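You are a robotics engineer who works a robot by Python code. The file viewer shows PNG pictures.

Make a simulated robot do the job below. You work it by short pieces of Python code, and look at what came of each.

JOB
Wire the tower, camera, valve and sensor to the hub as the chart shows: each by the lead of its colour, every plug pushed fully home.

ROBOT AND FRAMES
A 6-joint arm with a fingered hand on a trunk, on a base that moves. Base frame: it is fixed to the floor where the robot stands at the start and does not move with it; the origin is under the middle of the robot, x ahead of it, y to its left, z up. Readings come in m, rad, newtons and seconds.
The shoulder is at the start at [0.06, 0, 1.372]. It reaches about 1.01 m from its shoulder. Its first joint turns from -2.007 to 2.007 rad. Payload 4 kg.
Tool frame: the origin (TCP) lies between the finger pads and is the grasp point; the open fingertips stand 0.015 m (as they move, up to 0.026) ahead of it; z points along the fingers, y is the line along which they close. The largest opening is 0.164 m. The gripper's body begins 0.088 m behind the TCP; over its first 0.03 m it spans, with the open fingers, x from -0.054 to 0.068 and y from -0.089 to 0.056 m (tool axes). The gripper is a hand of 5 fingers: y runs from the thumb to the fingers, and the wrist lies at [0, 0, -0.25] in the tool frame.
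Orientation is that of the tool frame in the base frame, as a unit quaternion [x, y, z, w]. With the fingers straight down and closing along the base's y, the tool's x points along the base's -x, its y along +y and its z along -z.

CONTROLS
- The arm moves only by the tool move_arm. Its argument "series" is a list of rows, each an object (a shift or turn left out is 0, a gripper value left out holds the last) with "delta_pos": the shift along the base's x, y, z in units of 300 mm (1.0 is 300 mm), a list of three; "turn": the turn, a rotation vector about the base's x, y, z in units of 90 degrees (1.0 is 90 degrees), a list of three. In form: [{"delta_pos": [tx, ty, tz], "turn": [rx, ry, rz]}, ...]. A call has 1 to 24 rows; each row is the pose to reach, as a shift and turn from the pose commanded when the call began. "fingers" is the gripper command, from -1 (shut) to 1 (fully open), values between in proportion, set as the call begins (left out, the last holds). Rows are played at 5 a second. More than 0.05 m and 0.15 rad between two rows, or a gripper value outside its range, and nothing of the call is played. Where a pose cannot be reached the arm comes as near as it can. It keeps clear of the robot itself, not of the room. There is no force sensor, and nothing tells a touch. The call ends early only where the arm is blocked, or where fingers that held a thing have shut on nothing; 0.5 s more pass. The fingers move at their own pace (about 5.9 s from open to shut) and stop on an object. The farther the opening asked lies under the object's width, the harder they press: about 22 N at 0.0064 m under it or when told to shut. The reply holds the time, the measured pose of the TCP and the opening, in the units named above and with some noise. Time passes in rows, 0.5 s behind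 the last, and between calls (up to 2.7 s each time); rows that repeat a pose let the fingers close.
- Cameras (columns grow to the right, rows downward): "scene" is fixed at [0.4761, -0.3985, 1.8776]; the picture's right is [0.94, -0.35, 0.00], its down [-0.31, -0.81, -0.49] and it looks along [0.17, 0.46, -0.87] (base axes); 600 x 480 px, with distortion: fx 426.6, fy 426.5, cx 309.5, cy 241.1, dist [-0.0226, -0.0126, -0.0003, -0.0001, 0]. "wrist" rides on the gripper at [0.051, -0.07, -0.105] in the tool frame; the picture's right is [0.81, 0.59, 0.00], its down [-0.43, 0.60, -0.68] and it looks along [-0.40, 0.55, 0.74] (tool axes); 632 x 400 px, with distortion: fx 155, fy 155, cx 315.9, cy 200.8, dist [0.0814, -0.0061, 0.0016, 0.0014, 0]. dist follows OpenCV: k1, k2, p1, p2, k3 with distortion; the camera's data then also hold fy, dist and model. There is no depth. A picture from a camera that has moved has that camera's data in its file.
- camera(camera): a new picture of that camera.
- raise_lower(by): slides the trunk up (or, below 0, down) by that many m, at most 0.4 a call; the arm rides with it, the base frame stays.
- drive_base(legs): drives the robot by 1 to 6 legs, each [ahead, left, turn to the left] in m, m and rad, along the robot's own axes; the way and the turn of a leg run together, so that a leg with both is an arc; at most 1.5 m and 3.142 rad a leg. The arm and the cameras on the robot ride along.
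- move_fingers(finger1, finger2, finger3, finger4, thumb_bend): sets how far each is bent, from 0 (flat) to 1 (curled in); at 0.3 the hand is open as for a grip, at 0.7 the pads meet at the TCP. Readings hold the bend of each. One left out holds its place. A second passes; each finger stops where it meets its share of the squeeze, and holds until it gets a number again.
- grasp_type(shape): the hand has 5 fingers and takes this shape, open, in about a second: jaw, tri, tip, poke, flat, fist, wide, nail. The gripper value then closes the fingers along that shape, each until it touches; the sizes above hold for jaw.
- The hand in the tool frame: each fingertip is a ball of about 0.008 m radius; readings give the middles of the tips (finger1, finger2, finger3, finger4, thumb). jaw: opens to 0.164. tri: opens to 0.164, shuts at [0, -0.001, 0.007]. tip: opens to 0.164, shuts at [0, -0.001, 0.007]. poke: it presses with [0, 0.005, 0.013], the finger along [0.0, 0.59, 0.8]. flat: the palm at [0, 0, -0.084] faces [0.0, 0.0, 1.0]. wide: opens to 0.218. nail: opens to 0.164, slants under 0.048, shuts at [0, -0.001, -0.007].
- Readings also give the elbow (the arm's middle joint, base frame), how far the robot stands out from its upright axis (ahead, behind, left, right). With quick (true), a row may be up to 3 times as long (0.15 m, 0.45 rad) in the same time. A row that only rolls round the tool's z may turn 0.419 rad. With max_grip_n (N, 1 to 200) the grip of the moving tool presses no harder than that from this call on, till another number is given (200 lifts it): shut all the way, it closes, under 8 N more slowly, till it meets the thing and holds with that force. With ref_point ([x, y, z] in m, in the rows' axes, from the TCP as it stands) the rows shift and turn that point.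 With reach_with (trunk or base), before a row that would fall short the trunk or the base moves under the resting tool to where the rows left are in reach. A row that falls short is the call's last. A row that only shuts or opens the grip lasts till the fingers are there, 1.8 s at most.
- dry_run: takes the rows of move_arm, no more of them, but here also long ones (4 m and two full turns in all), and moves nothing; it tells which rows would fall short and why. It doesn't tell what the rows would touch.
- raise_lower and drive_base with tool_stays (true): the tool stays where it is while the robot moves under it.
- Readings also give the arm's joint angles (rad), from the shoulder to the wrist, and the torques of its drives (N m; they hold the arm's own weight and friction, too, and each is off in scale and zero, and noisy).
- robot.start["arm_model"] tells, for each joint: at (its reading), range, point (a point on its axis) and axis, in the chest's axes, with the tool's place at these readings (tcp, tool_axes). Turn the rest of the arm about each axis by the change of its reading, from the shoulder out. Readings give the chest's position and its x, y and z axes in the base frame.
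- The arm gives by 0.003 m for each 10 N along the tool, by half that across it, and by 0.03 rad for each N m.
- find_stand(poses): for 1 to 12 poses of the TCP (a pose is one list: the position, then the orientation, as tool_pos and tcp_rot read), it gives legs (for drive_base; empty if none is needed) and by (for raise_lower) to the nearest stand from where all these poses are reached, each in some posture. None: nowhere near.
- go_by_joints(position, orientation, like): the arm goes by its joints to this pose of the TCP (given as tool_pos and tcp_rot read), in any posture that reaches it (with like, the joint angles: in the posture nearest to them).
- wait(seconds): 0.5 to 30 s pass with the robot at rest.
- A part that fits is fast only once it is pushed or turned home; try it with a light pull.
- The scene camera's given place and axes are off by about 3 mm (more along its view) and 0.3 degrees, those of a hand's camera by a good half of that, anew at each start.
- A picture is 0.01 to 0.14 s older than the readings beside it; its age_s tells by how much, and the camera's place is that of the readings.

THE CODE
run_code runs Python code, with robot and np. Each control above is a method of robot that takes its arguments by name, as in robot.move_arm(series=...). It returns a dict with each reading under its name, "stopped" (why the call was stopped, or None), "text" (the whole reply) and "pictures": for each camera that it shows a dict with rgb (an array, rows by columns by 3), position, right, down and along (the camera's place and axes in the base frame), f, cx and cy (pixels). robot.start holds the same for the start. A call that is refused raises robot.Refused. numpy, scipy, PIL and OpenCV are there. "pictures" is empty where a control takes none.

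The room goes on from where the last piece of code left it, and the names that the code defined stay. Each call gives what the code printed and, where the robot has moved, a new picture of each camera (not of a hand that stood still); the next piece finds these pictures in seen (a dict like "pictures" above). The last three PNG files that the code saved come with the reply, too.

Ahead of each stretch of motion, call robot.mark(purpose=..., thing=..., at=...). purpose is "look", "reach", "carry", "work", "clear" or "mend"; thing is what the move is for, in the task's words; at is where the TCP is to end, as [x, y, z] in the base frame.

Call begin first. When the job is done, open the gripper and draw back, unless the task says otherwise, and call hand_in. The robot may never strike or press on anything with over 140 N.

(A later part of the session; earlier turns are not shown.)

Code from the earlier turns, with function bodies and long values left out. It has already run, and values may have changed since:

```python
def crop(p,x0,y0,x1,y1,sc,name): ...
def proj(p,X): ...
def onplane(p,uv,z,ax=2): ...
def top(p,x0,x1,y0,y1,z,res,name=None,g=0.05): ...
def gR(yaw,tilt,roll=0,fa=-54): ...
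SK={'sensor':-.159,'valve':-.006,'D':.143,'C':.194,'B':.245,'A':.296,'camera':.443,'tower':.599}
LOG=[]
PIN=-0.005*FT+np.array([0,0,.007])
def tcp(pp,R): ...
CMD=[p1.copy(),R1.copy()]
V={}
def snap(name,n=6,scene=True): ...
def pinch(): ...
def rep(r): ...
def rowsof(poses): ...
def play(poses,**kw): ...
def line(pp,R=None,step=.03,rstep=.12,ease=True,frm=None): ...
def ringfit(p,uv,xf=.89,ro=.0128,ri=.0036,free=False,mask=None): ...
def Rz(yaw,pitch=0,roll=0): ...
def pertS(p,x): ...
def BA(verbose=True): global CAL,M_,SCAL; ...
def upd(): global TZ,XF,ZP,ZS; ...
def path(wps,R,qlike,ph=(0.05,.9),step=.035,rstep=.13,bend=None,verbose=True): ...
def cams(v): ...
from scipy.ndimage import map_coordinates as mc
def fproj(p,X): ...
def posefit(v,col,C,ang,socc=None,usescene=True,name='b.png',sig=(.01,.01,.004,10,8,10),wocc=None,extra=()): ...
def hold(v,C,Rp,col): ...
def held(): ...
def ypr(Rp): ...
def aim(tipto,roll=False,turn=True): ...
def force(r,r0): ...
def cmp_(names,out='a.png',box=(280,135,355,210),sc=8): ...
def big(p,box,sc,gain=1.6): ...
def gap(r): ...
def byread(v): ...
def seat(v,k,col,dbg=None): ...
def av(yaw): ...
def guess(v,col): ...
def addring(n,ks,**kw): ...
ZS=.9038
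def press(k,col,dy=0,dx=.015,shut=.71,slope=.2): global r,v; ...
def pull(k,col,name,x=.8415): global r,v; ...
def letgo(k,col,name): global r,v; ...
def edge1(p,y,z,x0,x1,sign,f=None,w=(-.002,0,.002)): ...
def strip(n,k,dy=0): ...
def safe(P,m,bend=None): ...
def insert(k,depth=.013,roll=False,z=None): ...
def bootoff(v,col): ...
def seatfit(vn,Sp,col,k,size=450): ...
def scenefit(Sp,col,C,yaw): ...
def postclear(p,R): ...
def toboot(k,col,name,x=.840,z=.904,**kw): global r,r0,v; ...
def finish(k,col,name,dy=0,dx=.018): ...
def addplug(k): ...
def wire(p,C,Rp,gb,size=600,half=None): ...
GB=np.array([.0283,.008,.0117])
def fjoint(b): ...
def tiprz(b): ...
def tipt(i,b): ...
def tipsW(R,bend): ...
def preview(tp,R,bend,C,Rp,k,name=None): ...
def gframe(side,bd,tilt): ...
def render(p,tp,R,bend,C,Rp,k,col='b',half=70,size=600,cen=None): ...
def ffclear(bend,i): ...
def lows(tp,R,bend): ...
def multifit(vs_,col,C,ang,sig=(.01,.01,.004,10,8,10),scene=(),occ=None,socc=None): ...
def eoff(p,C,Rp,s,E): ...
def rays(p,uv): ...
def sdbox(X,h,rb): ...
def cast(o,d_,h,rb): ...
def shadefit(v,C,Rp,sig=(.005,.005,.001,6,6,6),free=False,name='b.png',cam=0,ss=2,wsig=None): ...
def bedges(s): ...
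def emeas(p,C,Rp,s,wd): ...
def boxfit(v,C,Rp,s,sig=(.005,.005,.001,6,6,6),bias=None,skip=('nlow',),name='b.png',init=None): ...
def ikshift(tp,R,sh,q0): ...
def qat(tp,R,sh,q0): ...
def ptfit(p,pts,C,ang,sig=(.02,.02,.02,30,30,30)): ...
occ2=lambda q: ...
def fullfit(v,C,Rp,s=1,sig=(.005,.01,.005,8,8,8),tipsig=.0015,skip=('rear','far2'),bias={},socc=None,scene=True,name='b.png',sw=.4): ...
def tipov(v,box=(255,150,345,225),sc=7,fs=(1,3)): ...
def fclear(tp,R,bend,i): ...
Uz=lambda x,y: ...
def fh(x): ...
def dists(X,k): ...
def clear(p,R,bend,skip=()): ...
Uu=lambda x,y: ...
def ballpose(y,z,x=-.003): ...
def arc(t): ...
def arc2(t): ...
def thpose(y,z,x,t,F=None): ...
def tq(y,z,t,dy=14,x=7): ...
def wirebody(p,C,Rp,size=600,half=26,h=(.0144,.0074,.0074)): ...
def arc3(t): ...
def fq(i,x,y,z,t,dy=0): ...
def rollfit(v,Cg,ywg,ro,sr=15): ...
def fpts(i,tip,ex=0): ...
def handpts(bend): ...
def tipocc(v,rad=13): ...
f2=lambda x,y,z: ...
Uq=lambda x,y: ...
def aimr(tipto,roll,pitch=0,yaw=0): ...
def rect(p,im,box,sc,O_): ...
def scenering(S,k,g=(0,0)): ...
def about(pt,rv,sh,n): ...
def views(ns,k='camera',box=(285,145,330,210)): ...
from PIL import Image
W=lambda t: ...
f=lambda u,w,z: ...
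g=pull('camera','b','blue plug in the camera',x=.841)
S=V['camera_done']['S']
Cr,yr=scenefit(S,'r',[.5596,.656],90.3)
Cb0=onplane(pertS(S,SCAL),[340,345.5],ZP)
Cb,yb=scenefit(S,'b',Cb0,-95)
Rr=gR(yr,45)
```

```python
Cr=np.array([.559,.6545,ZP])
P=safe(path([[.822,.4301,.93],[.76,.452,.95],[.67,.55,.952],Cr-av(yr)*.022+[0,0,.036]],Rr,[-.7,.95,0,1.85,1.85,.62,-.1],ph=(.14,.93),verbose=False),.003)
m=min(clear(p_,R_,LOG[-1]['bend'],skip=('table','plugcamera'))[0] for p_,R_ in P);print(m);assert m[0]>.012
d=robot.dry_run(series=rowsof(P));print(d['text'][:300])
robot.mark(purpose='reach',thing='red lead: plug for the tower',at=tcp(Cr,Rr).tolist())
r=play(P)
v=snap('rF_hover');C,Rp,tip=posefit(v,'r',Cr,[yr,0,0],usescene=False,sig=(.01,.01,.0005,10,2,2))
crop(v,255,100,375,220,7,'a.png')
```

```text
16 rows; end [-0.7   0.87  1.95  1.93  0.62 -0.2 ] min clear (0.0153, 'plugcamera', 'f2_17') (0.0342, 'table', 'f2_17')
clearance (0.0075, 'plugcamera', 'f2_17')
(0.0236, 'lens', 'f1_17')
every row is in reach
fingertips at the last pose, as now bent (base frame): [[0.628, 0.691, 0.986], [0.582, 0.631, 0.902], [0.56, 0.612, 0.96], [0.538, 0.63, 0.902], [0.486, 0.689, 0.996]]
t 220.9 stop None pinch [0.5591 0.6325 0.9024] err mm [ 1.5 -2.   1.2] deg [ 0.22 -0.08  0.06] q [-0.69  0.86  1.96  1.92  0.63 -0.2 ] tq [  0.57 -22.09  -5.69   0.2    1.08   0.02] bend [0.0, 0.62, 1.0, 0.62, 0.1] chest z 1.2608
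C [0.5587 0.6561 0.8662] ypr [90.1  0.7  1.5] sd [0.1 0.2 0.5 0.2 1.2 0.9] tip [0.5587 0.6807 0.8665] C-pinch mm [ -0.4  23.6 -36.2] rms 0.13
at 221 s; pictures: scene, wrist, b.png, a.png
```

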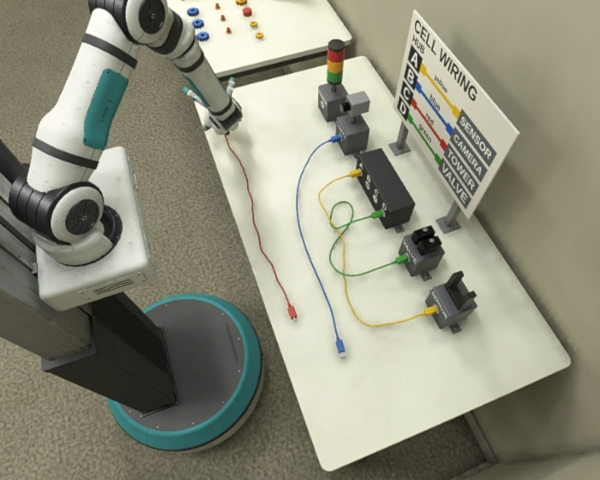

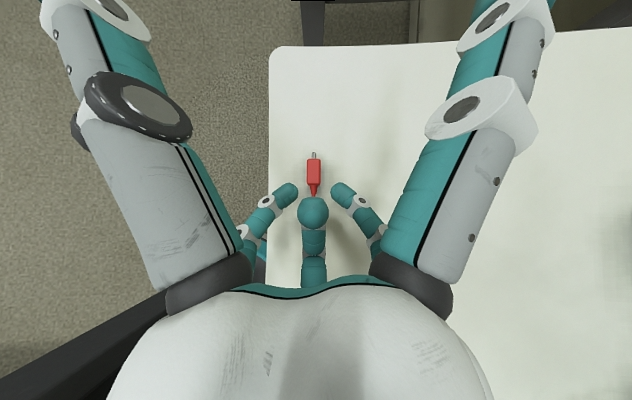

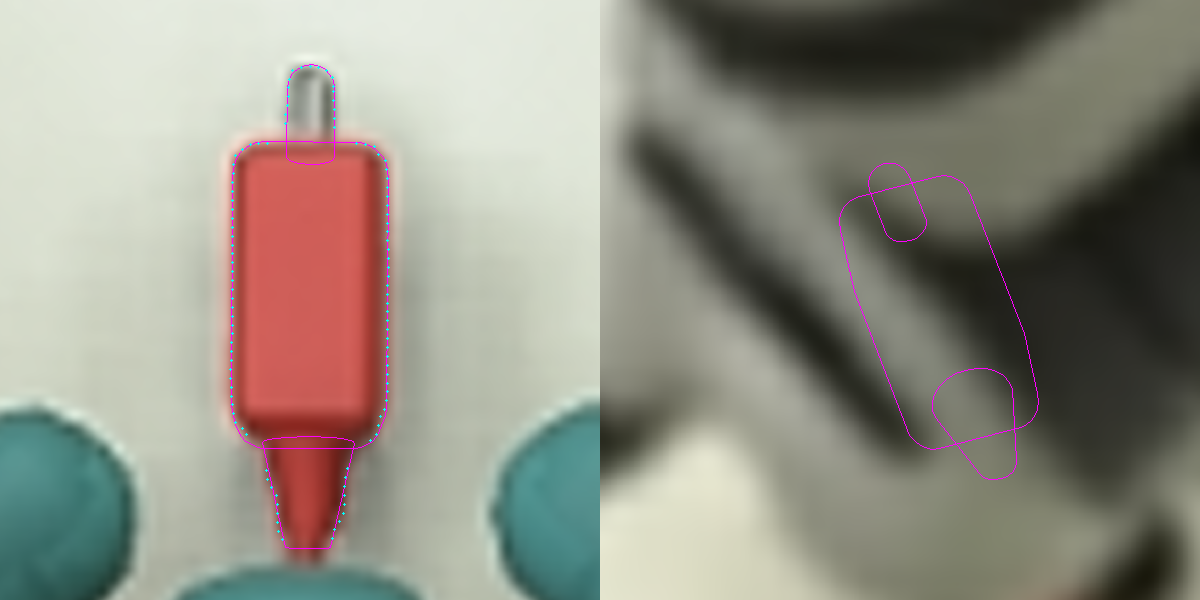

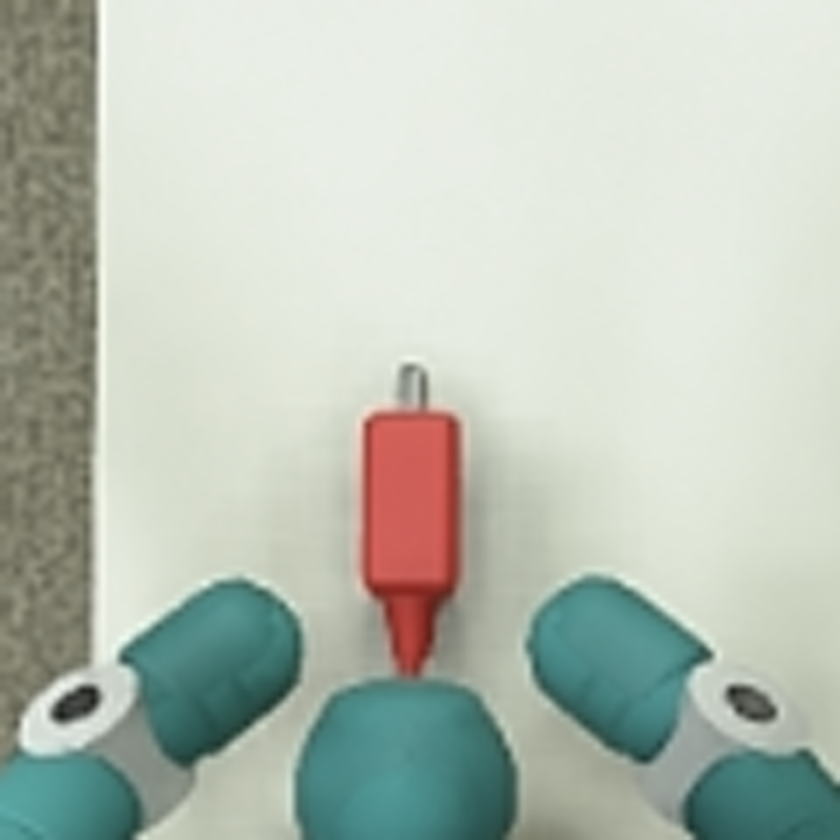

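```python
P=safe(line([.5587,.6516,.8715],step=.016),.003)
r=play(P);print(gap(r))
v=snap('rF_down',scene=False)
r=robot.move_fingers(finger2=.66,finger4=.66,thumb_bend=0);rep(r);print(gap(r))
v=snap('rF_touch',scene=False)
r=robot.move_fingers(finger2=.8,finger4=.8);rep(r);print(gap(r))
v=snap('rF_shut');C,yaw=guess(v,'r');C,Rp,tip=posefit(v,'r',[.5587,.6561,.867],[90,0,0],usescene=False,sig=(.01,.01,.002,10,4,8))
cmp_(['rF_down','rF_touch','rF_shut'],box=(280,140,350,220),sc=7)
```

```text
clearance (0.2497, 'plugcamera', 'body-0.20')
t 221.9 stop None pinch [0.5587 0.6516 0.8715] err mm [ 1.5 -1.4  1.6] deg [0.04 0.01 0.05] q [-0.72  0.96  1.88  1.98  0.62 -0.22] tq [ -0.25 -22.48  -5.67   0.34   1.13  -0.06] bend [0.0, 0.62, 1.0, 0.62, 0.1] chest z 1.2608
(0.0459, array([0.0145, 0.0202, 0.0063]), array([-0.0228, -0.0065,  0.0062]))
t 223.1 stop None pinch [0.5587 0.6516 0.8715] err mm [ 1.5 -1.6  1.9] deg [0.04 0.01 0.05] q [-0.72  0.96  1.88  1.98  0.62 -0.23] tq [ -0.09 -22.52  -5.78   0.27   0.96  -0.02] bend [0.0, 0.66, 1.0, 0.66, 0.07] chest z 1.2608
(0.0317, array([0.0098, 0.0132, 0.0072]), array([-0.016 , -0.0053,  0.0074]))
t 224.0 stop None pinch [0.5587 0.6516 0.8715] err mm [ 1.5 -1.6  1.9] deg [0.04 0.01 0.05] q [-0.72  0.96  1.88  1.98  0.62 -0.23] tq [ -0.04 -22.73  -5.79   0.3    1.06   0.01] bend [0.0, 0.67, 1.0, 0.67, 0.11] chest z 1.2608
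(0.0281, array([0.0104, 0.0097, 0.0063]), array([-0.0136, -0.005 ,  0.0062]))
C [0.5595 0.6592 0.866 ] ypr [91.6  1.7  2.6] sd [0.1 0.4 1.2 0.4 1.2 1.7] tip [0.5588 0.6837 0.8668] C-pinch mm [ 0.8  7.6 -5.5] rms 0.14
at 224 s; pictures: scene, wrist, b.png, a.png
```

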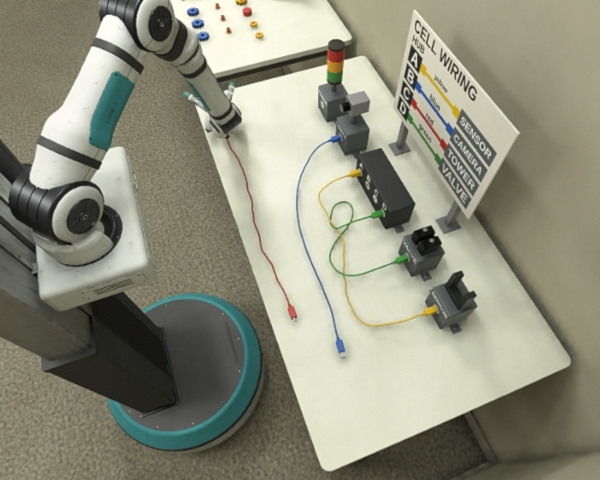

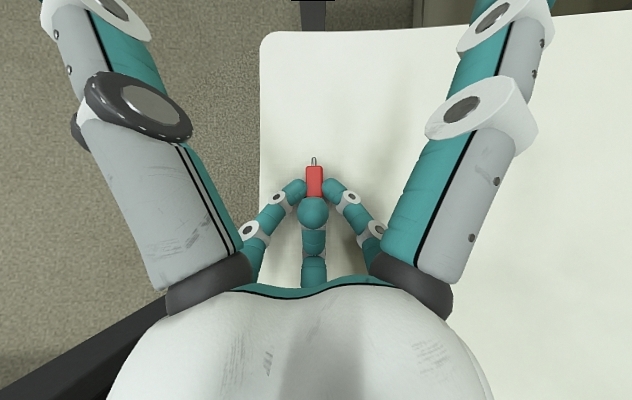

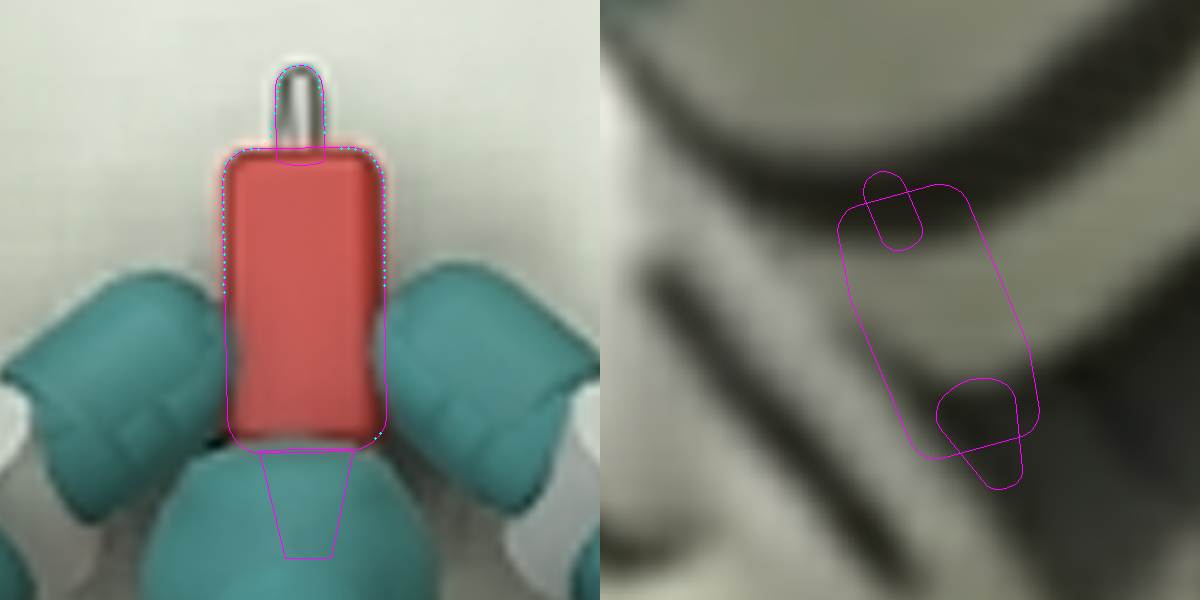

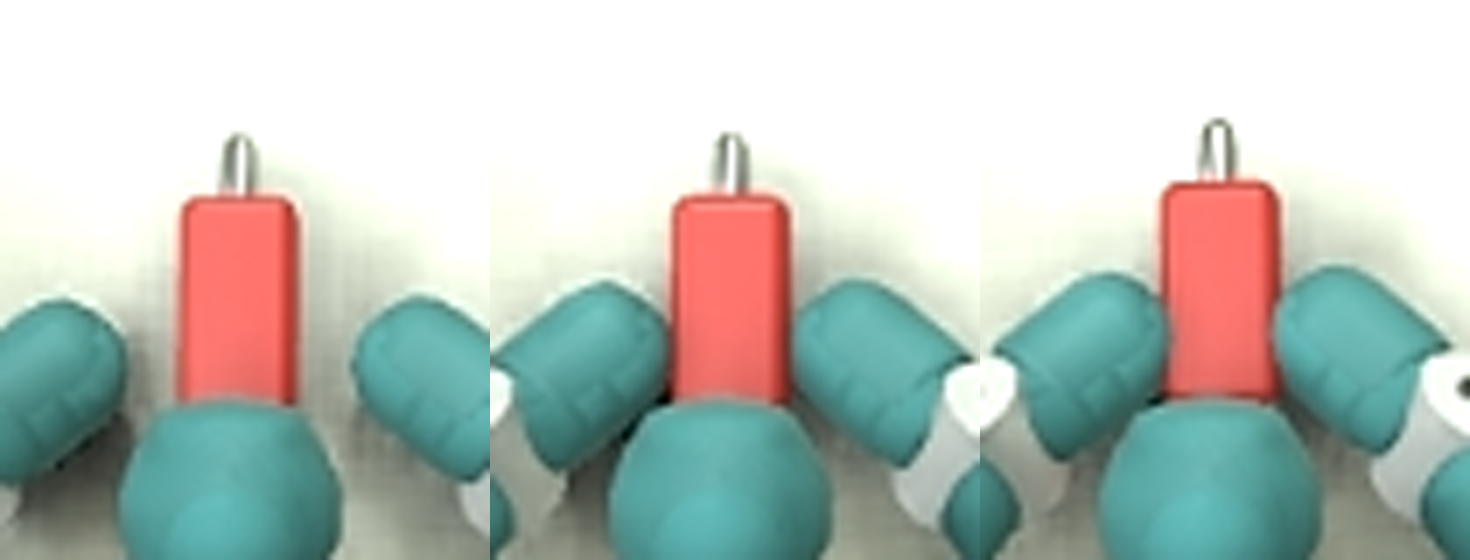

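```python
hold(v,np.array([.5595,.6591,.8665]),Rz(91.6,0.5,0),'r')
pp,R=aim([XF-.022,SK['tower'],ZS]);print(pp)
P=safe(path([[.572,.652,.90],[.74,.645,.922],[.797,.605,.914],pp],R,[-.7,1.2,0,1.3,1.7,-.5,1.2],step=.03,ph=(.12,.9)),.005)
print(robot.dry_run(series=rowsof(P))['text'][:200])
```

```text
[0.8299 0.5794 0.9089]
[0.564 0.652 0.89 ] yaw 90 pitch 1 [-0.72  0.92  1.9   1.98  0.62 -0.23] (0.2534, 'lens', 'body-0.25') 0.0237
[0.58  0.652 0.903] yaw 86 pitch -1 [-0.72  0.88  1.89  1.96  0.56 -0.14] (0.2428, 'tower', 'f1_17') 0.0374
[0.602 0.652 0.909] yaw 80 pitch -4 [-0.73  0.86  1.86  1.94  0.47 -0.  ] (0.2135, 'tower', 'f1_17') 0.0432
[0.628 0.651 0.913] yaw 74 pitch -6 [-0.73  0.86  1.82  1.91  0.38  0.13] (0.1822, 'tower', 'f1_17') 0.0472
[0.653 0.65  0.917] yaw 67 pitch -8 [-0.73  0.86  1.78  1.89  0.29  0.27] (0.1518, 'tower', 'f1_17') 0.0502
[0.677 0.649 0.919] yaw 60 pitch -9 [-0.74  0.87  1.73  1.86  0.2   0.4 ] (0.1235, 'tower', 'f1_17') 0.0526
[0.699 0.648 0.92 ] yaw 53 pitch -10 [-0.74  0.89  1.68  1.84  0.11  0.53] (0.0985, 'tower', 'f1_17') 0.0544
[0.719 0.647 0.922] yaw 46 pitch -10 [-0.75  0.91  1.63  1.82  0.03  0.65] (0.0779, 'tower', 'f1_17') 0.0554
[0.737 0.645 0.922] yaw 39 pitch -10 [-0.76  0.93  1.59  1.79 -0.06  0.78] (0.0629, 'tower', 'f1_17') 0.0557
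[0.751 0.642 0.922] yaw 32 pitch -9 [-0.78  0.95  1.55  1.77 -0.15  0.91] (0.0476, 'lamp', 'f1_17') 0.0553
[0.763 0.635 0.92 ] yaw 25 pitch -8 [-0.78  0.97  1.52  1.74 -0.23  1.03] (0.0355, 'lamp', 'f1_17') 0.0538
[0.776 0.624 0.918] yaw 18 pitch -7 [-0.79  0.99  1.5   1.72 -0.31  1.15] (0.0297, 'lamp', 'f1_17') 0.0516
[0.788 0.613 0.916] yaw 11 pitch -5 [-0.79  1.02  1.47  1.7  -0.39  1.27] (0.0255, 'lamp', 'f1_17') 0.0493
[0.801 0.602 0.913] yaw 5 pitch -3 [-0.79  1.05  1.44  1.68 -0.46  1.38] (0.026, 'lamp', 'f1_17') 0.0473
[0.816 0.591 0.911] yaw 0 pitch -1 [-0.78  1.07  1.4   1.67 -0.51  1.45] (0.0333, 'lamp', 'f1_17') 0.0452
[0.83  0.579 0.909] yaw -1 pitch -1 [-0.76  1.09  1.38  1.67 -0.51  1.45] (0.0349, 'lamp', 'f5_16') 0.0428
16 rows; end [-0.76  1.09  1.38  1.67 -0.51  1.45] min clear (0.0255, 'lamp', 'f1_17') (0.0237, 'table', 'f4_17')
clearance (0.0243, 'lamp', 'f1_17')
every row is in reach
fingertips at the last pose, as now bent (base frame): [[0.888, 0.508, 0.991], [0.832, 0.565, 0.912], [0.811, 0.579, 0.967], [0.831, 0.592, 0.912], [0.89, 0.65, 1.003]]
at 224 s; pictures: scene, wrist
```

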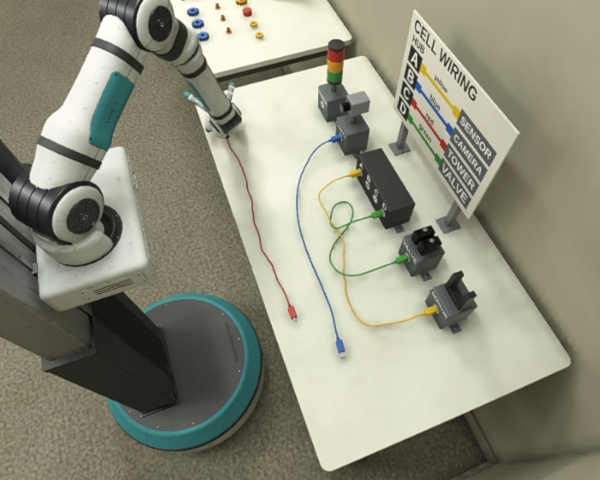

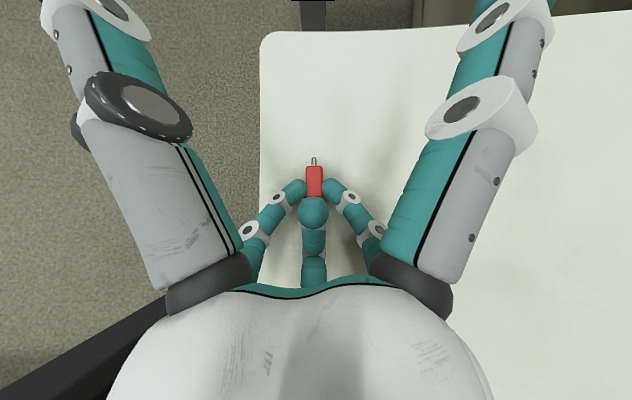

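```python
robot.mark(purpose='carry',thing='red lead: plug to the tower',at=P[-1][0].tolist())
r=play(P);print(gap(r))
v=snap('tower_pre');addring('tower_pre',['tower'])
C,Rp,tip=held();print('expected',C,ypr(Rp),tip)
C,Rp,tip=posefit(v,'r',C,ypr(Rp),usescene=False,sig=(.01,.01,.001,10,8,10))
crop(v,255,100,375,220,7,'a.png')
```

```text
t 227.8 stop None pinch [0.8299 0.5794 0.9089] err mm [ 1.6 -0.9  2.1] deg [-0.11  0.2   0.2 ] q [-0.76  1.08  1.39  1.67 -0.51  1.44] tq [ -0.49 -26.65  -8.75  -0.46  -0.51   0.02] bend [0.0, 0.67, 1.0, 0.67, 0.12] chest z 1.2618
(0.0281, array([0.0104, 0.0097, 0.0063]), array([-0.0136, -0.005 ,  0.0062]))
tower ring [0.5789 0.9001 0.0123 0.0035] 6.5
expected [0.8374 0.5784 0.9038] [-0.     -0.      0.5142] [0.8619 0.5784 0.9038]
C [0.8371 0.5782 0.9043] ypr [1.6 0.6 1.8] sd [0.2 0.1 0.7 0.3 1.1 1.5] tip [0.8617 0.5789 0.9046] C-pinch mm [ 7.2 -1.2 -4.6] rms 0.16
at 228 s; pictures: scene, wrist, b.png, a.png
```

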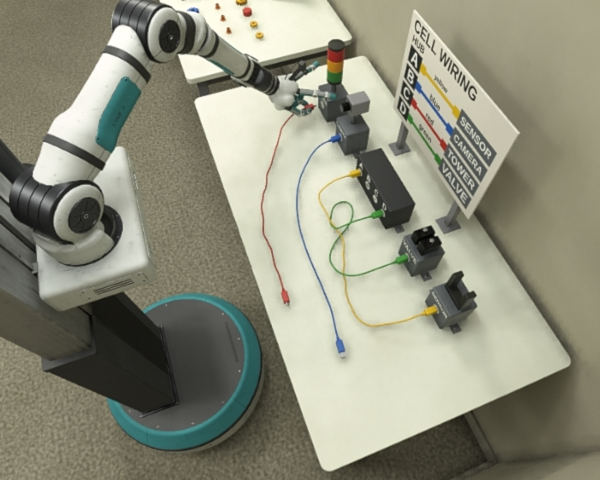

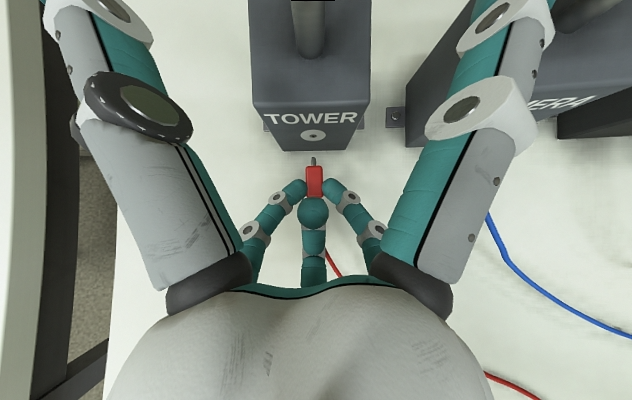

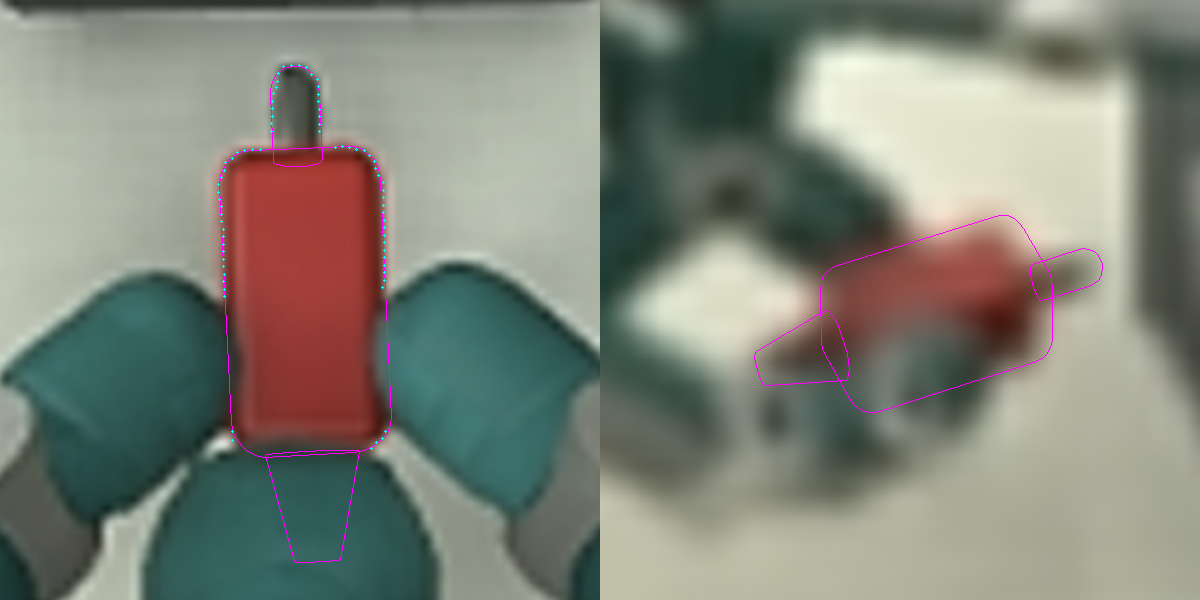

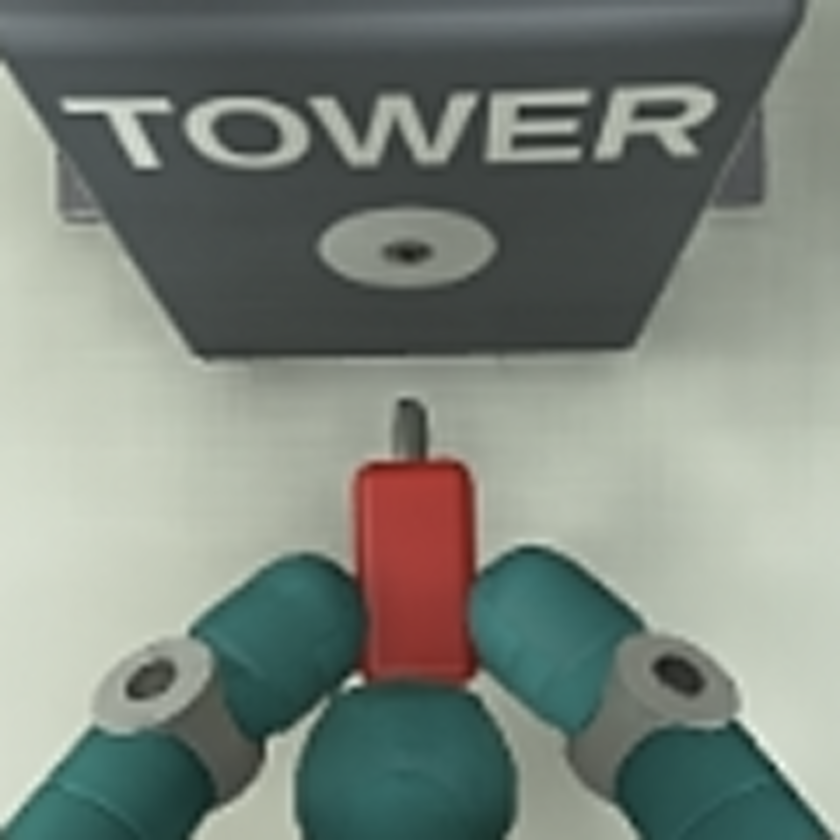

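```python
def faceof(n,k,hw=.041):
    """x and height of a box's face in the commanded frame, from its side edges, foot and ring"""
    p=cams(V[n])[0];g=p['rgb'].astype(float).mean(2);c=p['position'];ss=np.arange(-.006,.00601,.0001);out=[]
    def edge(X,dr):
        pr=mc(g,fproj(p,X+ss[:,None]*dr).T[::-1],order=1);gm=np.maximum(np.gradient(pr),0);j=np.convolve(gm,np.ones(9),'same').argmax();s_=slice(max(j-14,0),j+15);return X+np.array(dr)*(gm[s_]@ss[s_])/gm[s_].sum()
    L=np.median([edge(np.array([XF,SK[k]+hw,z]),[0,1,0])[1] for z in np.arange(.866,.91,.002)]);Rr_=np.median([edge(np.array([XF,SK[k]-hw,z]),[0,-1,0])[1] for z in np.arange(.866,.91,.002)])
    B=np.median([edge(np.array([XF,SK[k]+y,.859]),[-1,0,0])[0] for y in np.r_[np.arange(-.034,-.014,.002),np.arange(.014,.034,.002)]])
    x=ringfit(p,proj(p,[XF,SK[k],ZS])[0],xf=XF,ro=.0123,ri=.0034 if k!='camera' else .0063)[1]
    zb=c[2]+(.859-c[2])*(XF-c[0])/(B-c[0])
    print(n,'width %.2f mid %.4f ring y %.4f z %.4f foot z %.4f  ring-foot %.2f cam'%((L-Rr_)*1e3,(L+Rr_)/2,x[0],x[1],zb,(x[1]-zb)*1e3),np.round(c-[XF,SK[k],x[1]],4),'err',np.round((np.array(V[n]['r']['tool_pos'])-V[n]['tp'])*1e3,1))
for n,k in[('valve_pre','valve'),('sensor_pre','sensor'),('cam_hov','camera'),('tower_pre','tower')]: faceof(n,k)
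for n,col in[('valve_pre','g'),('sensor_pre','y'),('A_pre','y'),('tower_pre','r')]:
    v_=V[n];C_,y_=guess(v_,col);print(n,v_['tp']+v_['R']@PIN);posefit(v_,col,C_,[y_,0,0],usescene=False,sig=(.01,.01,.01,10,8,10),name=None)
```

```text
valve_pre width 76.80 mid -0.0128 ring y -0.0128 z 0.9041 foot z 0.8620  ring-foot 42.16 cam [-0.0679 -0.005   0.1494] err [-1.  -0.1  0.5]
sensor_pre width 76.16 mid -0.1612 ring y -0.1613 z 0.9057 foot z 0.8642  ring-foot 41.48 cam [-0.065  -0.0033  0.1456] err [ 1.3  0.2 -1. ]
cam_hov width 78.21 mid 0.4286 ring y 0.4287 z 0.9010 foot z 0.8583  ring-foot 42.64 cam [-0.1    -0.0031  0.1748] err [ 0.4 -0.9  0.9]
tower_pre width 78.10 mid 0.5788 ring y 0.5789 z 0.9001 foot z 0.8589  ring-foot 41.21 cam [-0.0689 -0.0032  0.1526] err [ 1.6 -0.9  2.1]
valve_pre [ 0.8299 -0.0145  0.9095]
C [ 0.8361 -0.0113  0.9089] ypr [  0.5   0.4 -11.5] sd [0.3 0.1 1.2 0.2 1.2 1.3] tip [ 0.8606 -0.0111  0.9091] C-pinch mm [ 6.1  3.2 -0.6] rms 0.13
sensor_pre [ 0.8344 -0.1591  0.9075]
C [ 0.8369 -0.161   0.9054] ypr [-0.6  1.  -1.5] sd [0.5 0.2 1.7 0.4 1.4 1.9] tip [ 0.8615 -0.1613  0.9058] C-pinch mm [ 2.6 -1.9 -2.1] rms 0.14
A_pre [0.8254 0.2802 0.9063]
C [0.8259 0.2833 0.9089] ypr [  0.1   1.4 -12. ] sd [0.6 0.1 2.  0.3 1.1 1.6] tip [0.8505 0.2834 0.9094] C-pinch mm [0.5 3.1 2.6] rms 0.15
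tower_pre [0.8299 0.5794 0.9089]
C [0.8371 0.5785 0.9044] ypr [0.9 0.7 4.3] sd [0.3 0.1 1.  0.3 1.2 1.2] tip [0.8616 0.5789 0.9047] C-pinch mm [ 7.2 -0.9 -4.4] rms 0.14
at 228 s; pictures: none, as the robot has not moved
```

```python
SK['tower']=.5789;v=V['tower_pre']
hold(v,np.array([.8371,.5784,.9044]),Rz(1.2,.5,2),'r')
r0=r;P=insert('tower',depth=.011,z=.903)
robot.mark(purpose='work',thing='red plug into the tower',at=P[-1][0].tolist())
r=play(P);print('F',force(r,r0),gap(r))
v=snap('tower_push');seat(v,'tower','r');cmp_(['tower_pre','tower_push'],box=(270,125,360,220),sc=8)
Image.fromarray(np.hstack([big(V[n]['S'],(295,85,340,120),15,1.3) for n in('tower_pre','tower_push')])).save('b.png')
```

```text
clearance (0.0117, 'tower', 'f4_17')
t 230.1 stop None pinch [0.8632 0.58   0.9096] err mm [-2.5 -0.2  2.5] deg [-0.06  0.08  0.09] q [-0.73  1.14  1.26  1.81 -0.51  1.28] tq [  3.83 -28.17 -12.02  -1.02  -0.49  -0.03] bend [0.0, 0.66, 1.0, 0.67, 0.12] chest z 1.2628
F [11.5977  1.5321 -3.2128] (0.0277, array([0.0082, 0.0128, 0.0082]), array([-0.0142, -0.0033,  0.0061]))
gap mm 4.4 ring off [ 0.3 -0.8]
at 230 s; pictures: scene, wrist, a.png, b.png
```

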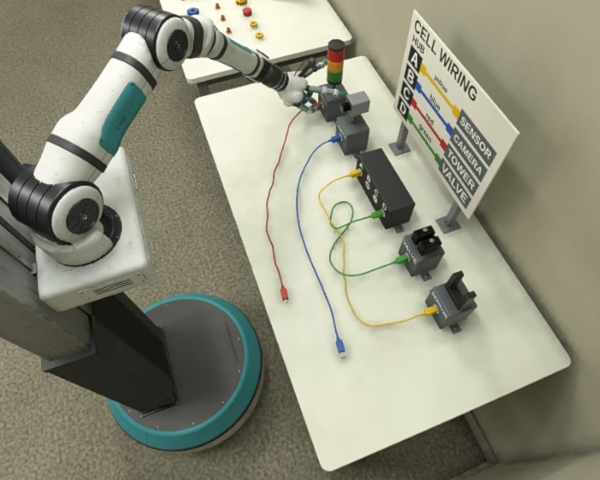

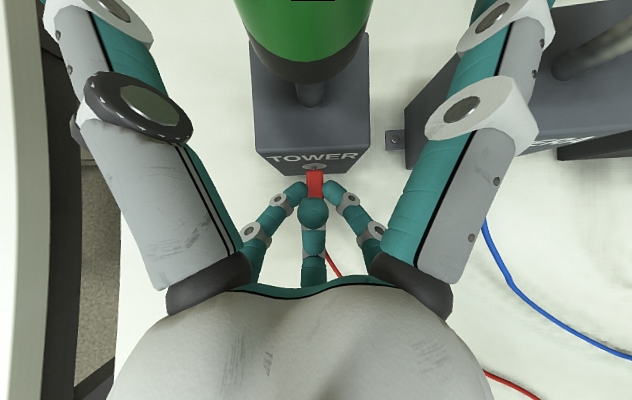

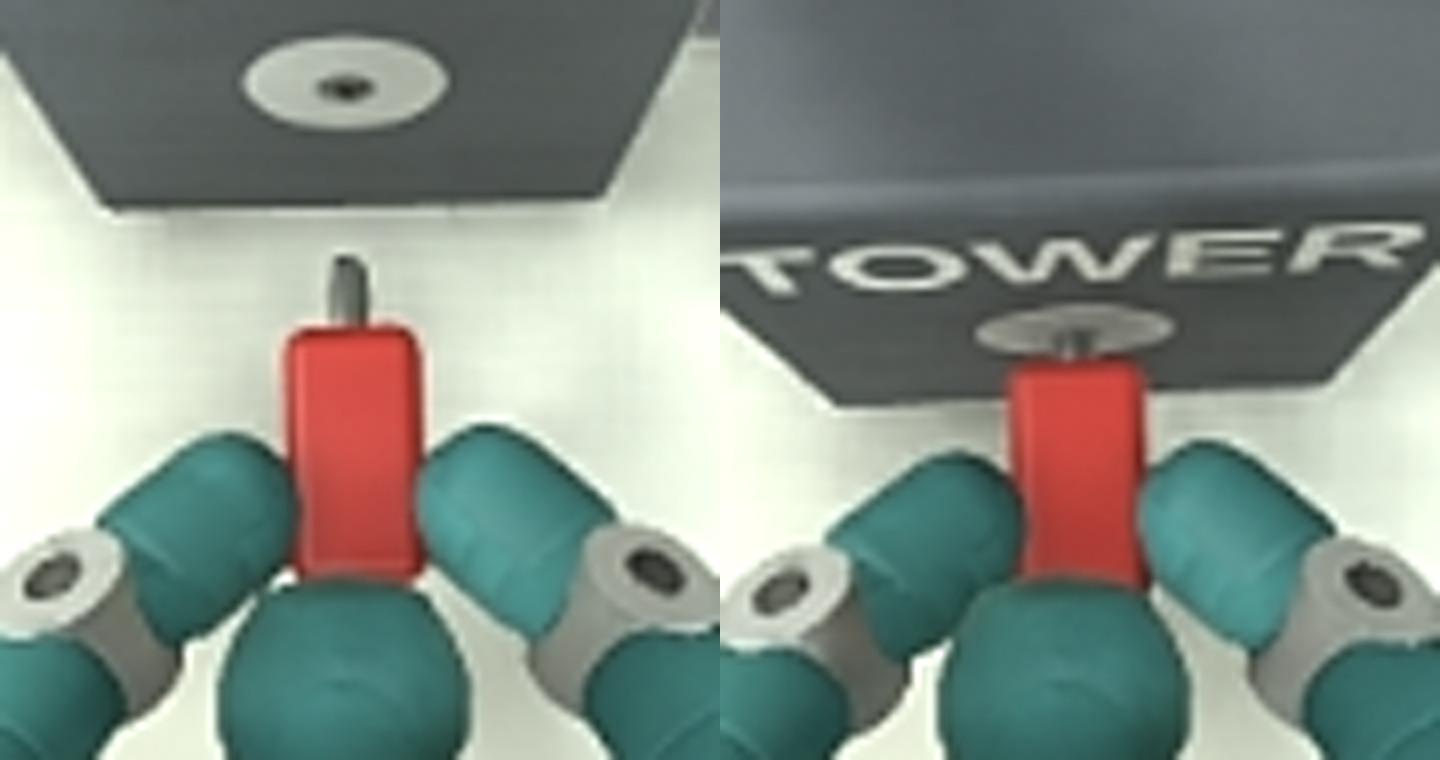

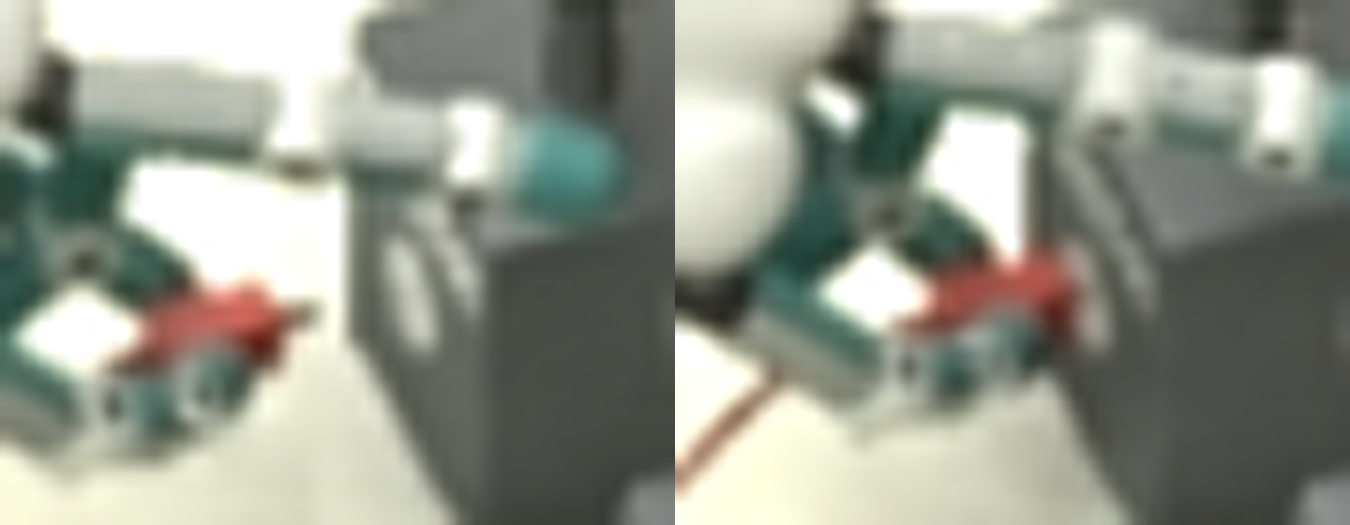

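```python
toboot('tower','r','red plug in the tower',x=.8392,z=.9018);dy=bootoff(v,'r');cmp_(['tower_back'],box=(270,125,360,220),sc=8)
```

```text
t 231.0 stop None pinch [0.8632 0.58   0.9096] err mm [ 1.5 -0.7  0.9] deg [ 0.04 -0.08 -0.04] q [-0.73  1.14  1.26  1.8  -0.51  1.29] tq [ -0.03 -26.72  -9.5   -0.36  -0.25  -0.03] bend [0.0, 0.62, 1.0, 0.62, 0.08] chest z 1.2612
clearance (0.016, 'tower', 'f4_17')
t 232.0 stop None pinch [0.8392 0.5789 0.9018] err mm [2.  0.4 1.1] deg [-0.2   0.06  0.29] q [-0.74  1.11  1.36  1.64 -0.5   1.44] tq [ -0.72 -26.59  -8.84  -0.31  -0.48  -0.06] bend [0.0, 0.62, 1.0, 0.62, 0.09] chest z 1.2612
gap mm 4.4 ring off [0. 0.]
boot offset mm [-0.7 -0.5]
at 232 s; pictures: scene, wrist, a.png
```

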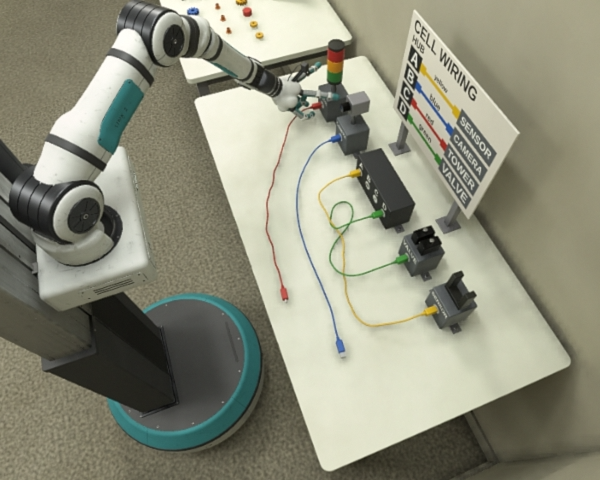

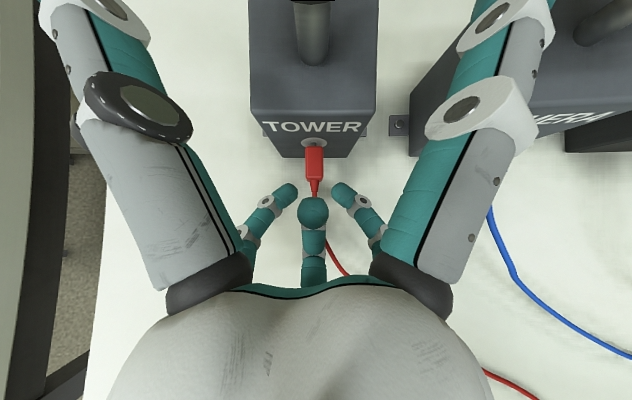

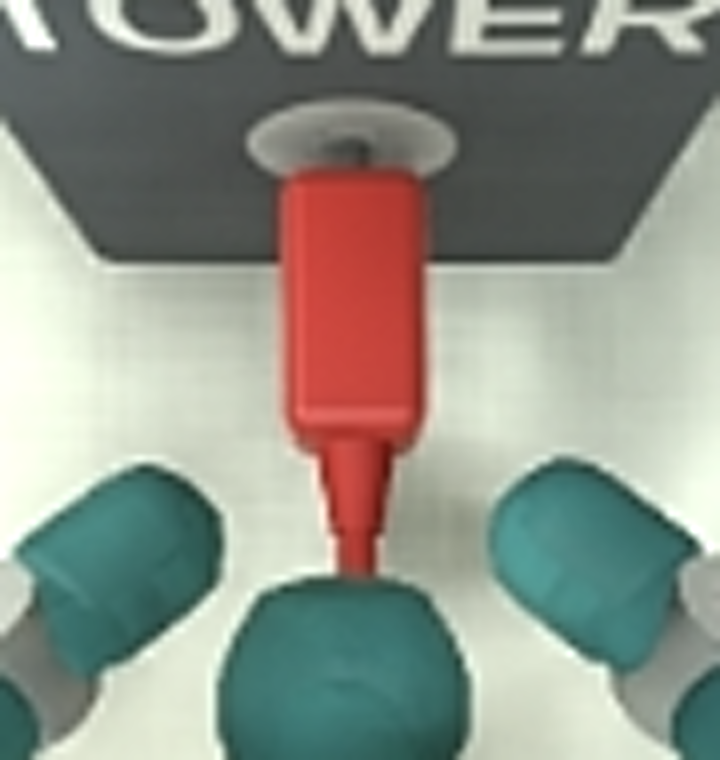

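```python
def pull(k,col,name,x=.8415,z=None):
    global r,v
    b_=V[k+'_boot'];p=[x,pinch()[1],(b_['tp']+b_['R']@PIN)[2] if z is None else z]
    robot.mark(purpose='work',thing='light pull on the '+name,at=tcp(p,CMD[1]).tolist())
    r=play(line(p,step=.004,ease=False));print('F',force(r,r0),gap(r))
    v=snap(k+'_pull');g=seat(v,k,col);cmp_([k+'_press',k+'_pull'],box=(270,125,360,220),sc=8);return g
def finish(k,col,name,dy=0,dx=.018,px=.841,slope=.18):
    g=press(k,col,dy=dy,dx=dx,slope=slope)
    if g<.0003:
        g=pull(k,col,name,x=px)
        if g<.001:
            letgo(k,col,name);cmp_([k+'_press',k+'_pull',k+'_done'],box=(280,125,350,220),sc=7)
finish('tower','r','red plug in the tower',dy=-.0002,px=.840)
```

```text
t 233.3 stop None pinch [0.8392 0.5789 0.9018] err mm [0.9 0.1 0.5] deg [-0.21  0.22  0.17] q [-0.75  1.11  1.36  1.64 -0.5   1.44] tq [  0.24 -27.44  -9.18  -0.57  -0.52   0.04] bend [0.0, 0.69, 1.0, 0.69, 0.09] chest z 1.2612
(0.0189, array([0.0057, 0.0075, 0.0068]), array([-0.0099, -0.0032,  0.0067]))
t 235.6 stop None pinch [0.8572 0.5787 0.9049] err mm [-7.6  0.2 -0. ] deg [-0.19  0.75  0.13] q [-0.73  1.13  1.32  1.7  -0.49  1.36] tq [  6.44 -29.82 -14.33  -1.53  -1.6   -0.03] bend [0.0, 0.67, 1.0, 0.68, 0.09] chest z 1.2626
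F [17.5932  0.3008 -1.7018] (0.0187, array([0.0029, 0.012 , 0.0079]), array([-0.0119,  0.0006,  0.0089]))
gap mm -0.1 ring off [-1.  -1.1]
t 237.1 stop None pinch [0.84   0.5787 0.9018] err mm [4.1 0.  1.1] deg [-0.14  0.04  0.15] q [-0.74  1.11  1.35  1.64 -0.5   1.44] tq [ -1.52 -26.31  -7.81  -0.15  -0.35   0.05] bend [0.0, 0.7, 1.0, 0.69, 0.09] chest z 1.2623
F [-2.6093 -0.3486  0.3692] (0.019, array([0.0051, 0.0081, 0.0058]), array([-0.01  , -0.0035,  0.0063]))
gap mm -0.3 ring off [-0.1 -0.2]
t 238.1 stop None pinch [0.84   0.5787 0.9018] err mm [ 1.4 -0.2  1.2] deg [-0.19  0.18  0.13] q [-0.74  1.11  1.35  1.64 -0.5   1.44] tq [ -0.09 -26.61  -8.68  -0.37  -0.43   0.  ] bend [0.0, 0.62, 1.0, 0.63, 0.09] chest z 1.2616
gap mm -0.2 ring off [-0.1 -0.9]
at 238 s; pictures: scene, wrist, a.png
```

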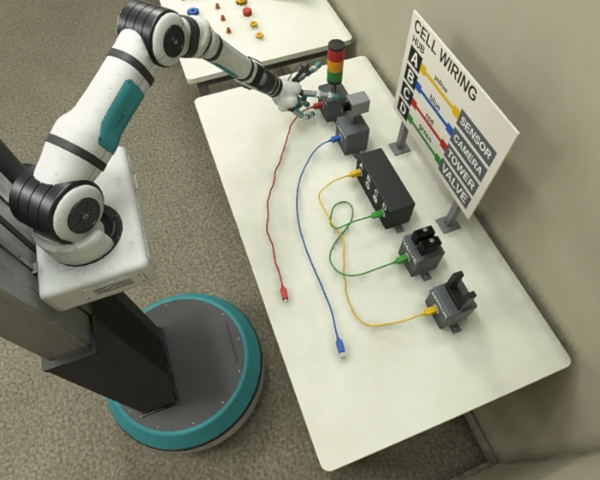

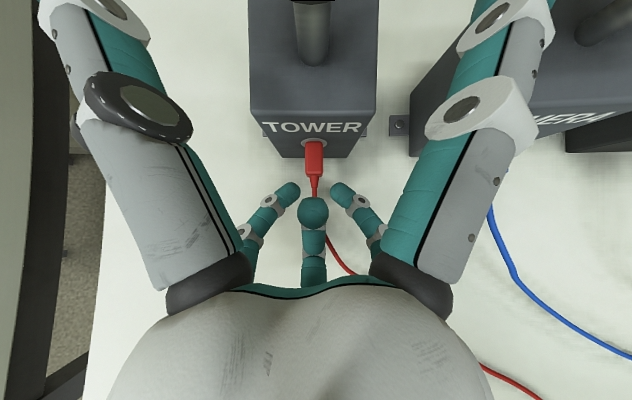

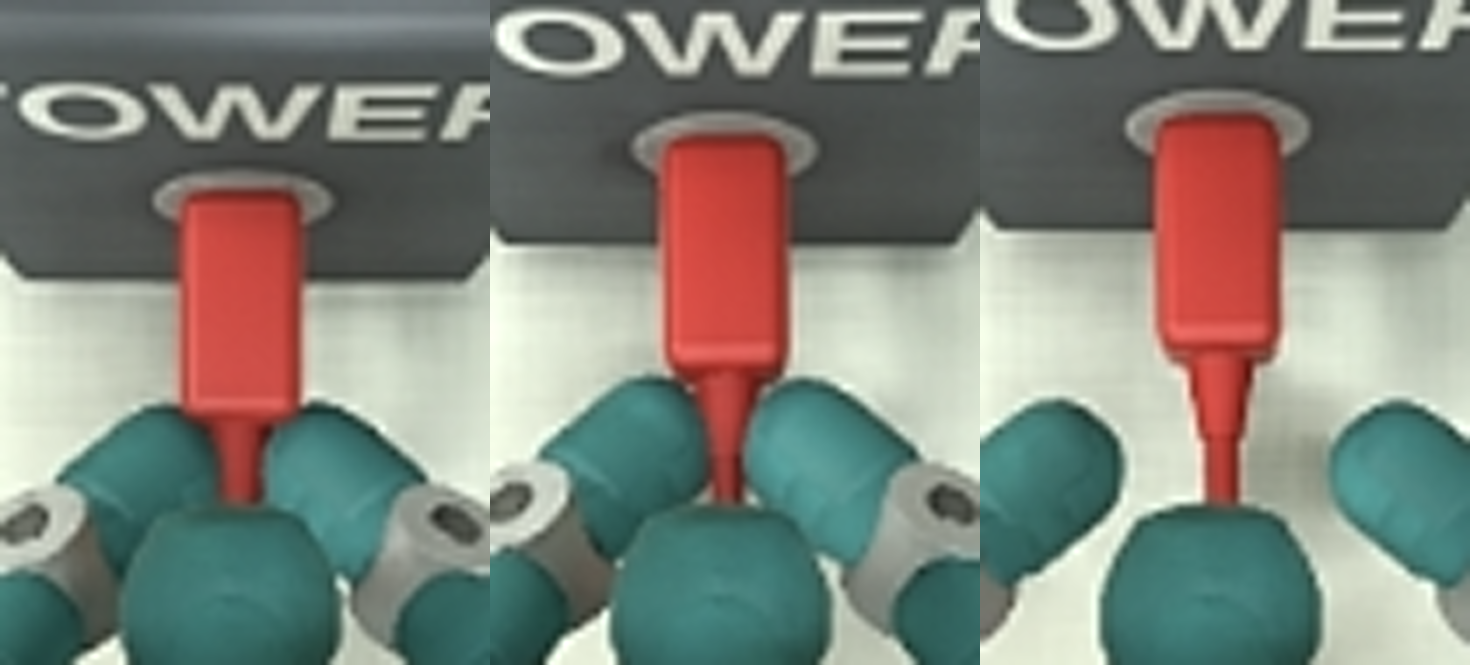

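```python
addplug('tower');S=V['tower_done']['S']
Cb,yb=scenefit(S,'b',Cb,yb);Cn0=onplane(pertS(S,SCAL),[284,293],ZP);Cn,yn=scenefit(S,'r',Cn0,-90)
top(pertS(S,SCAL),.5,.95,-.25,.75,.862,.0008,'t.png')
Rb=gR(yb,45)
P=safe(path([[.82,.5787,.928],[.755,.555,.955],[.71,.3,.975],[.655,-.02,.95],Cb-av(yb)*.022+[0,0,.036]],Rb,[.6,1.1,0,1.5,1.7,-.62,1.55],ph=(.15,.9),step=.044),.003)
print(robot.dry_run(series=rowsof(P[-24:]))['text'][:100])
```

```text
scene b [  0.6353  -0.1512 -96.7424] 0.055
scene r [  0.5554   0.0237 -97.2363] 0.053
[0.824 0.579 0.924] yaw 1 pitch -0 [-0.76  1.04  1.43  1.64 -0.5   1.45] (0.0182, 'plugtower', 'f4_17') 0.056
[0.794 0.574 0.941] yaw 2 pitch -1 [-0.79  0.95  1.55  1.64 -0.5   1.45] (0.0506, 'plugtower', 'f4_17') 0.0728
[0.76  0.559 0.953] yaw 3 pitch -3 [-0.81  0.87  1.68  1.64 -0.51  1.46] (0.0696, 'lens', 'f1_17') 0.0845
[0.742 0.524 0.962] yaw -1 pitch -4 [-0.8   0.79  1.79  1.65 -0.53  1.51] (0.0708, 'lens', 'f1_17') 0.0928
[0.734 0.483 0.966] yaw -6 pitch -5 [-0.77  0.74  1.87  1.66 -0.55  1.55] (0.0816, 'lens', 'f1_17') 0.0974
[0.728 0.442 0.97 ] yaw -11 pitch -5 [-0.73  0.7   1.94  1.67 -0.57  1.58] (0.0892, 'lens', 'f5_17') 0.1007
[0.723 0.4   0.972] yaw -16 pitch -5 [-0.68  0.66  2.    1.68 -0.58  1.62] (0.0686, 'lens', 'f5_17') 0.1031
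[0.718 0.358 0.974] yaw -21 pitch -5 [-0.63  0.64  2.05  1.68 -0.6   1.65] (0.0686, 'lens', 'f5_17') 0.1047
[0.713 0.316 0.975] yaw -27 pitch -5 [-0.58  0.61  2.1   1.69 -0.62  1.69] (0.0912, 'lens', 'f5_17') 0.1056
[0.706 0.275 0.975] yaw -33 pitch -5 [-0.53  0.6   2.14  1.7  -0.64  1.73] (0.1208, 'hub', 'f5_17') 0.1055
[0.698 0.233 0.974] yaw -39 pitch -5 [-0.46  0.59  2.17  1.71 -0.66  1.78] (0.1236, 'hub', 'f5_17') 0.1043
[0.691 0.192 0.972] yaw -45 pitch -4 [-0.4   0.59  2.19  1.72 -0.68  1.82] (0.1269, 'hub', 'f5_17') 0.1024
[0.684 0.151 0.969] yaw -52 pitch -4 [-0.32  0.6   2.19  1.73 -0.7   1.85] (0.1311, 'hub', 'f5_17') 0.0998
[0.677 0.109 0.966] yaw -59 pitch -3 [-0.25  0.61  2.19  1.74 -0.72  1.89] (0.1368, 'hub', 'f5_17') 0.0966
[0.67  0.068 0.962] yaw -66 pitch -3 [-0.17  0.63  2.18  1.75 -0.74  1.93] (0.1421, 'vtop', 'f5_17') 0.0928
[0.663 0.028 0.957] yaw -73 pitch -2 [-0.08  0.65  2.16  1.76 -0.76  1.96] (0.1457, 'plugvalve', 'f5_17') 0.0883
[ 0.656 -0.011  0.951] yaw -80 pitch -1 [-0.    0.69  2.13  1.76 -0.77  2.  ] (0.1519, 'plugvalve', 'f4_11') 0.0831
[ 0.65  -0.049  0.943] yaw -86 pitch -0 [ 0.07  0.73  2.08  1.77 -0.79  2.03] (0.149, 'plugvalve', 'f4_5') 0.075
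[ 0.645 -0.082  0.93 ] yaw -91 pitch -0 [ 0.14  0.78  2.03  1.77 -0.8   2.05] (0.1465, 'plugvalve', 'f4_5') 0.0614
[ 0.641 -0.109  0.915] yaw -94 pitch -0 [ 0.2   0.83  1.98  1.77 -0.8   2.05] (0.15, 'plugvalve', 'f4_5') 0.047
[ 0.638 -0.129  0.902] yaw -97 pitch 0 [ 0.24  0.88  1.93  1.77 -0.8   2.05] (0.155, 'plugsensor', 'f4_5') 0.0342
21 rows; end [ 0.24  0.88  1.93  1.77 -0.8   2.05] min clear (0.0182, 'plugtower', 'f4_17') (0.0342, 'table', 'f2_17')
clearance (0.008, 'plugtower', 'f4_17')
every row is in reach
fingertips at the last pose, as now bent (base frame): [[0.564, -0.18, 0.986],
at 238 s; pictures: scene, wrist, t.png
```

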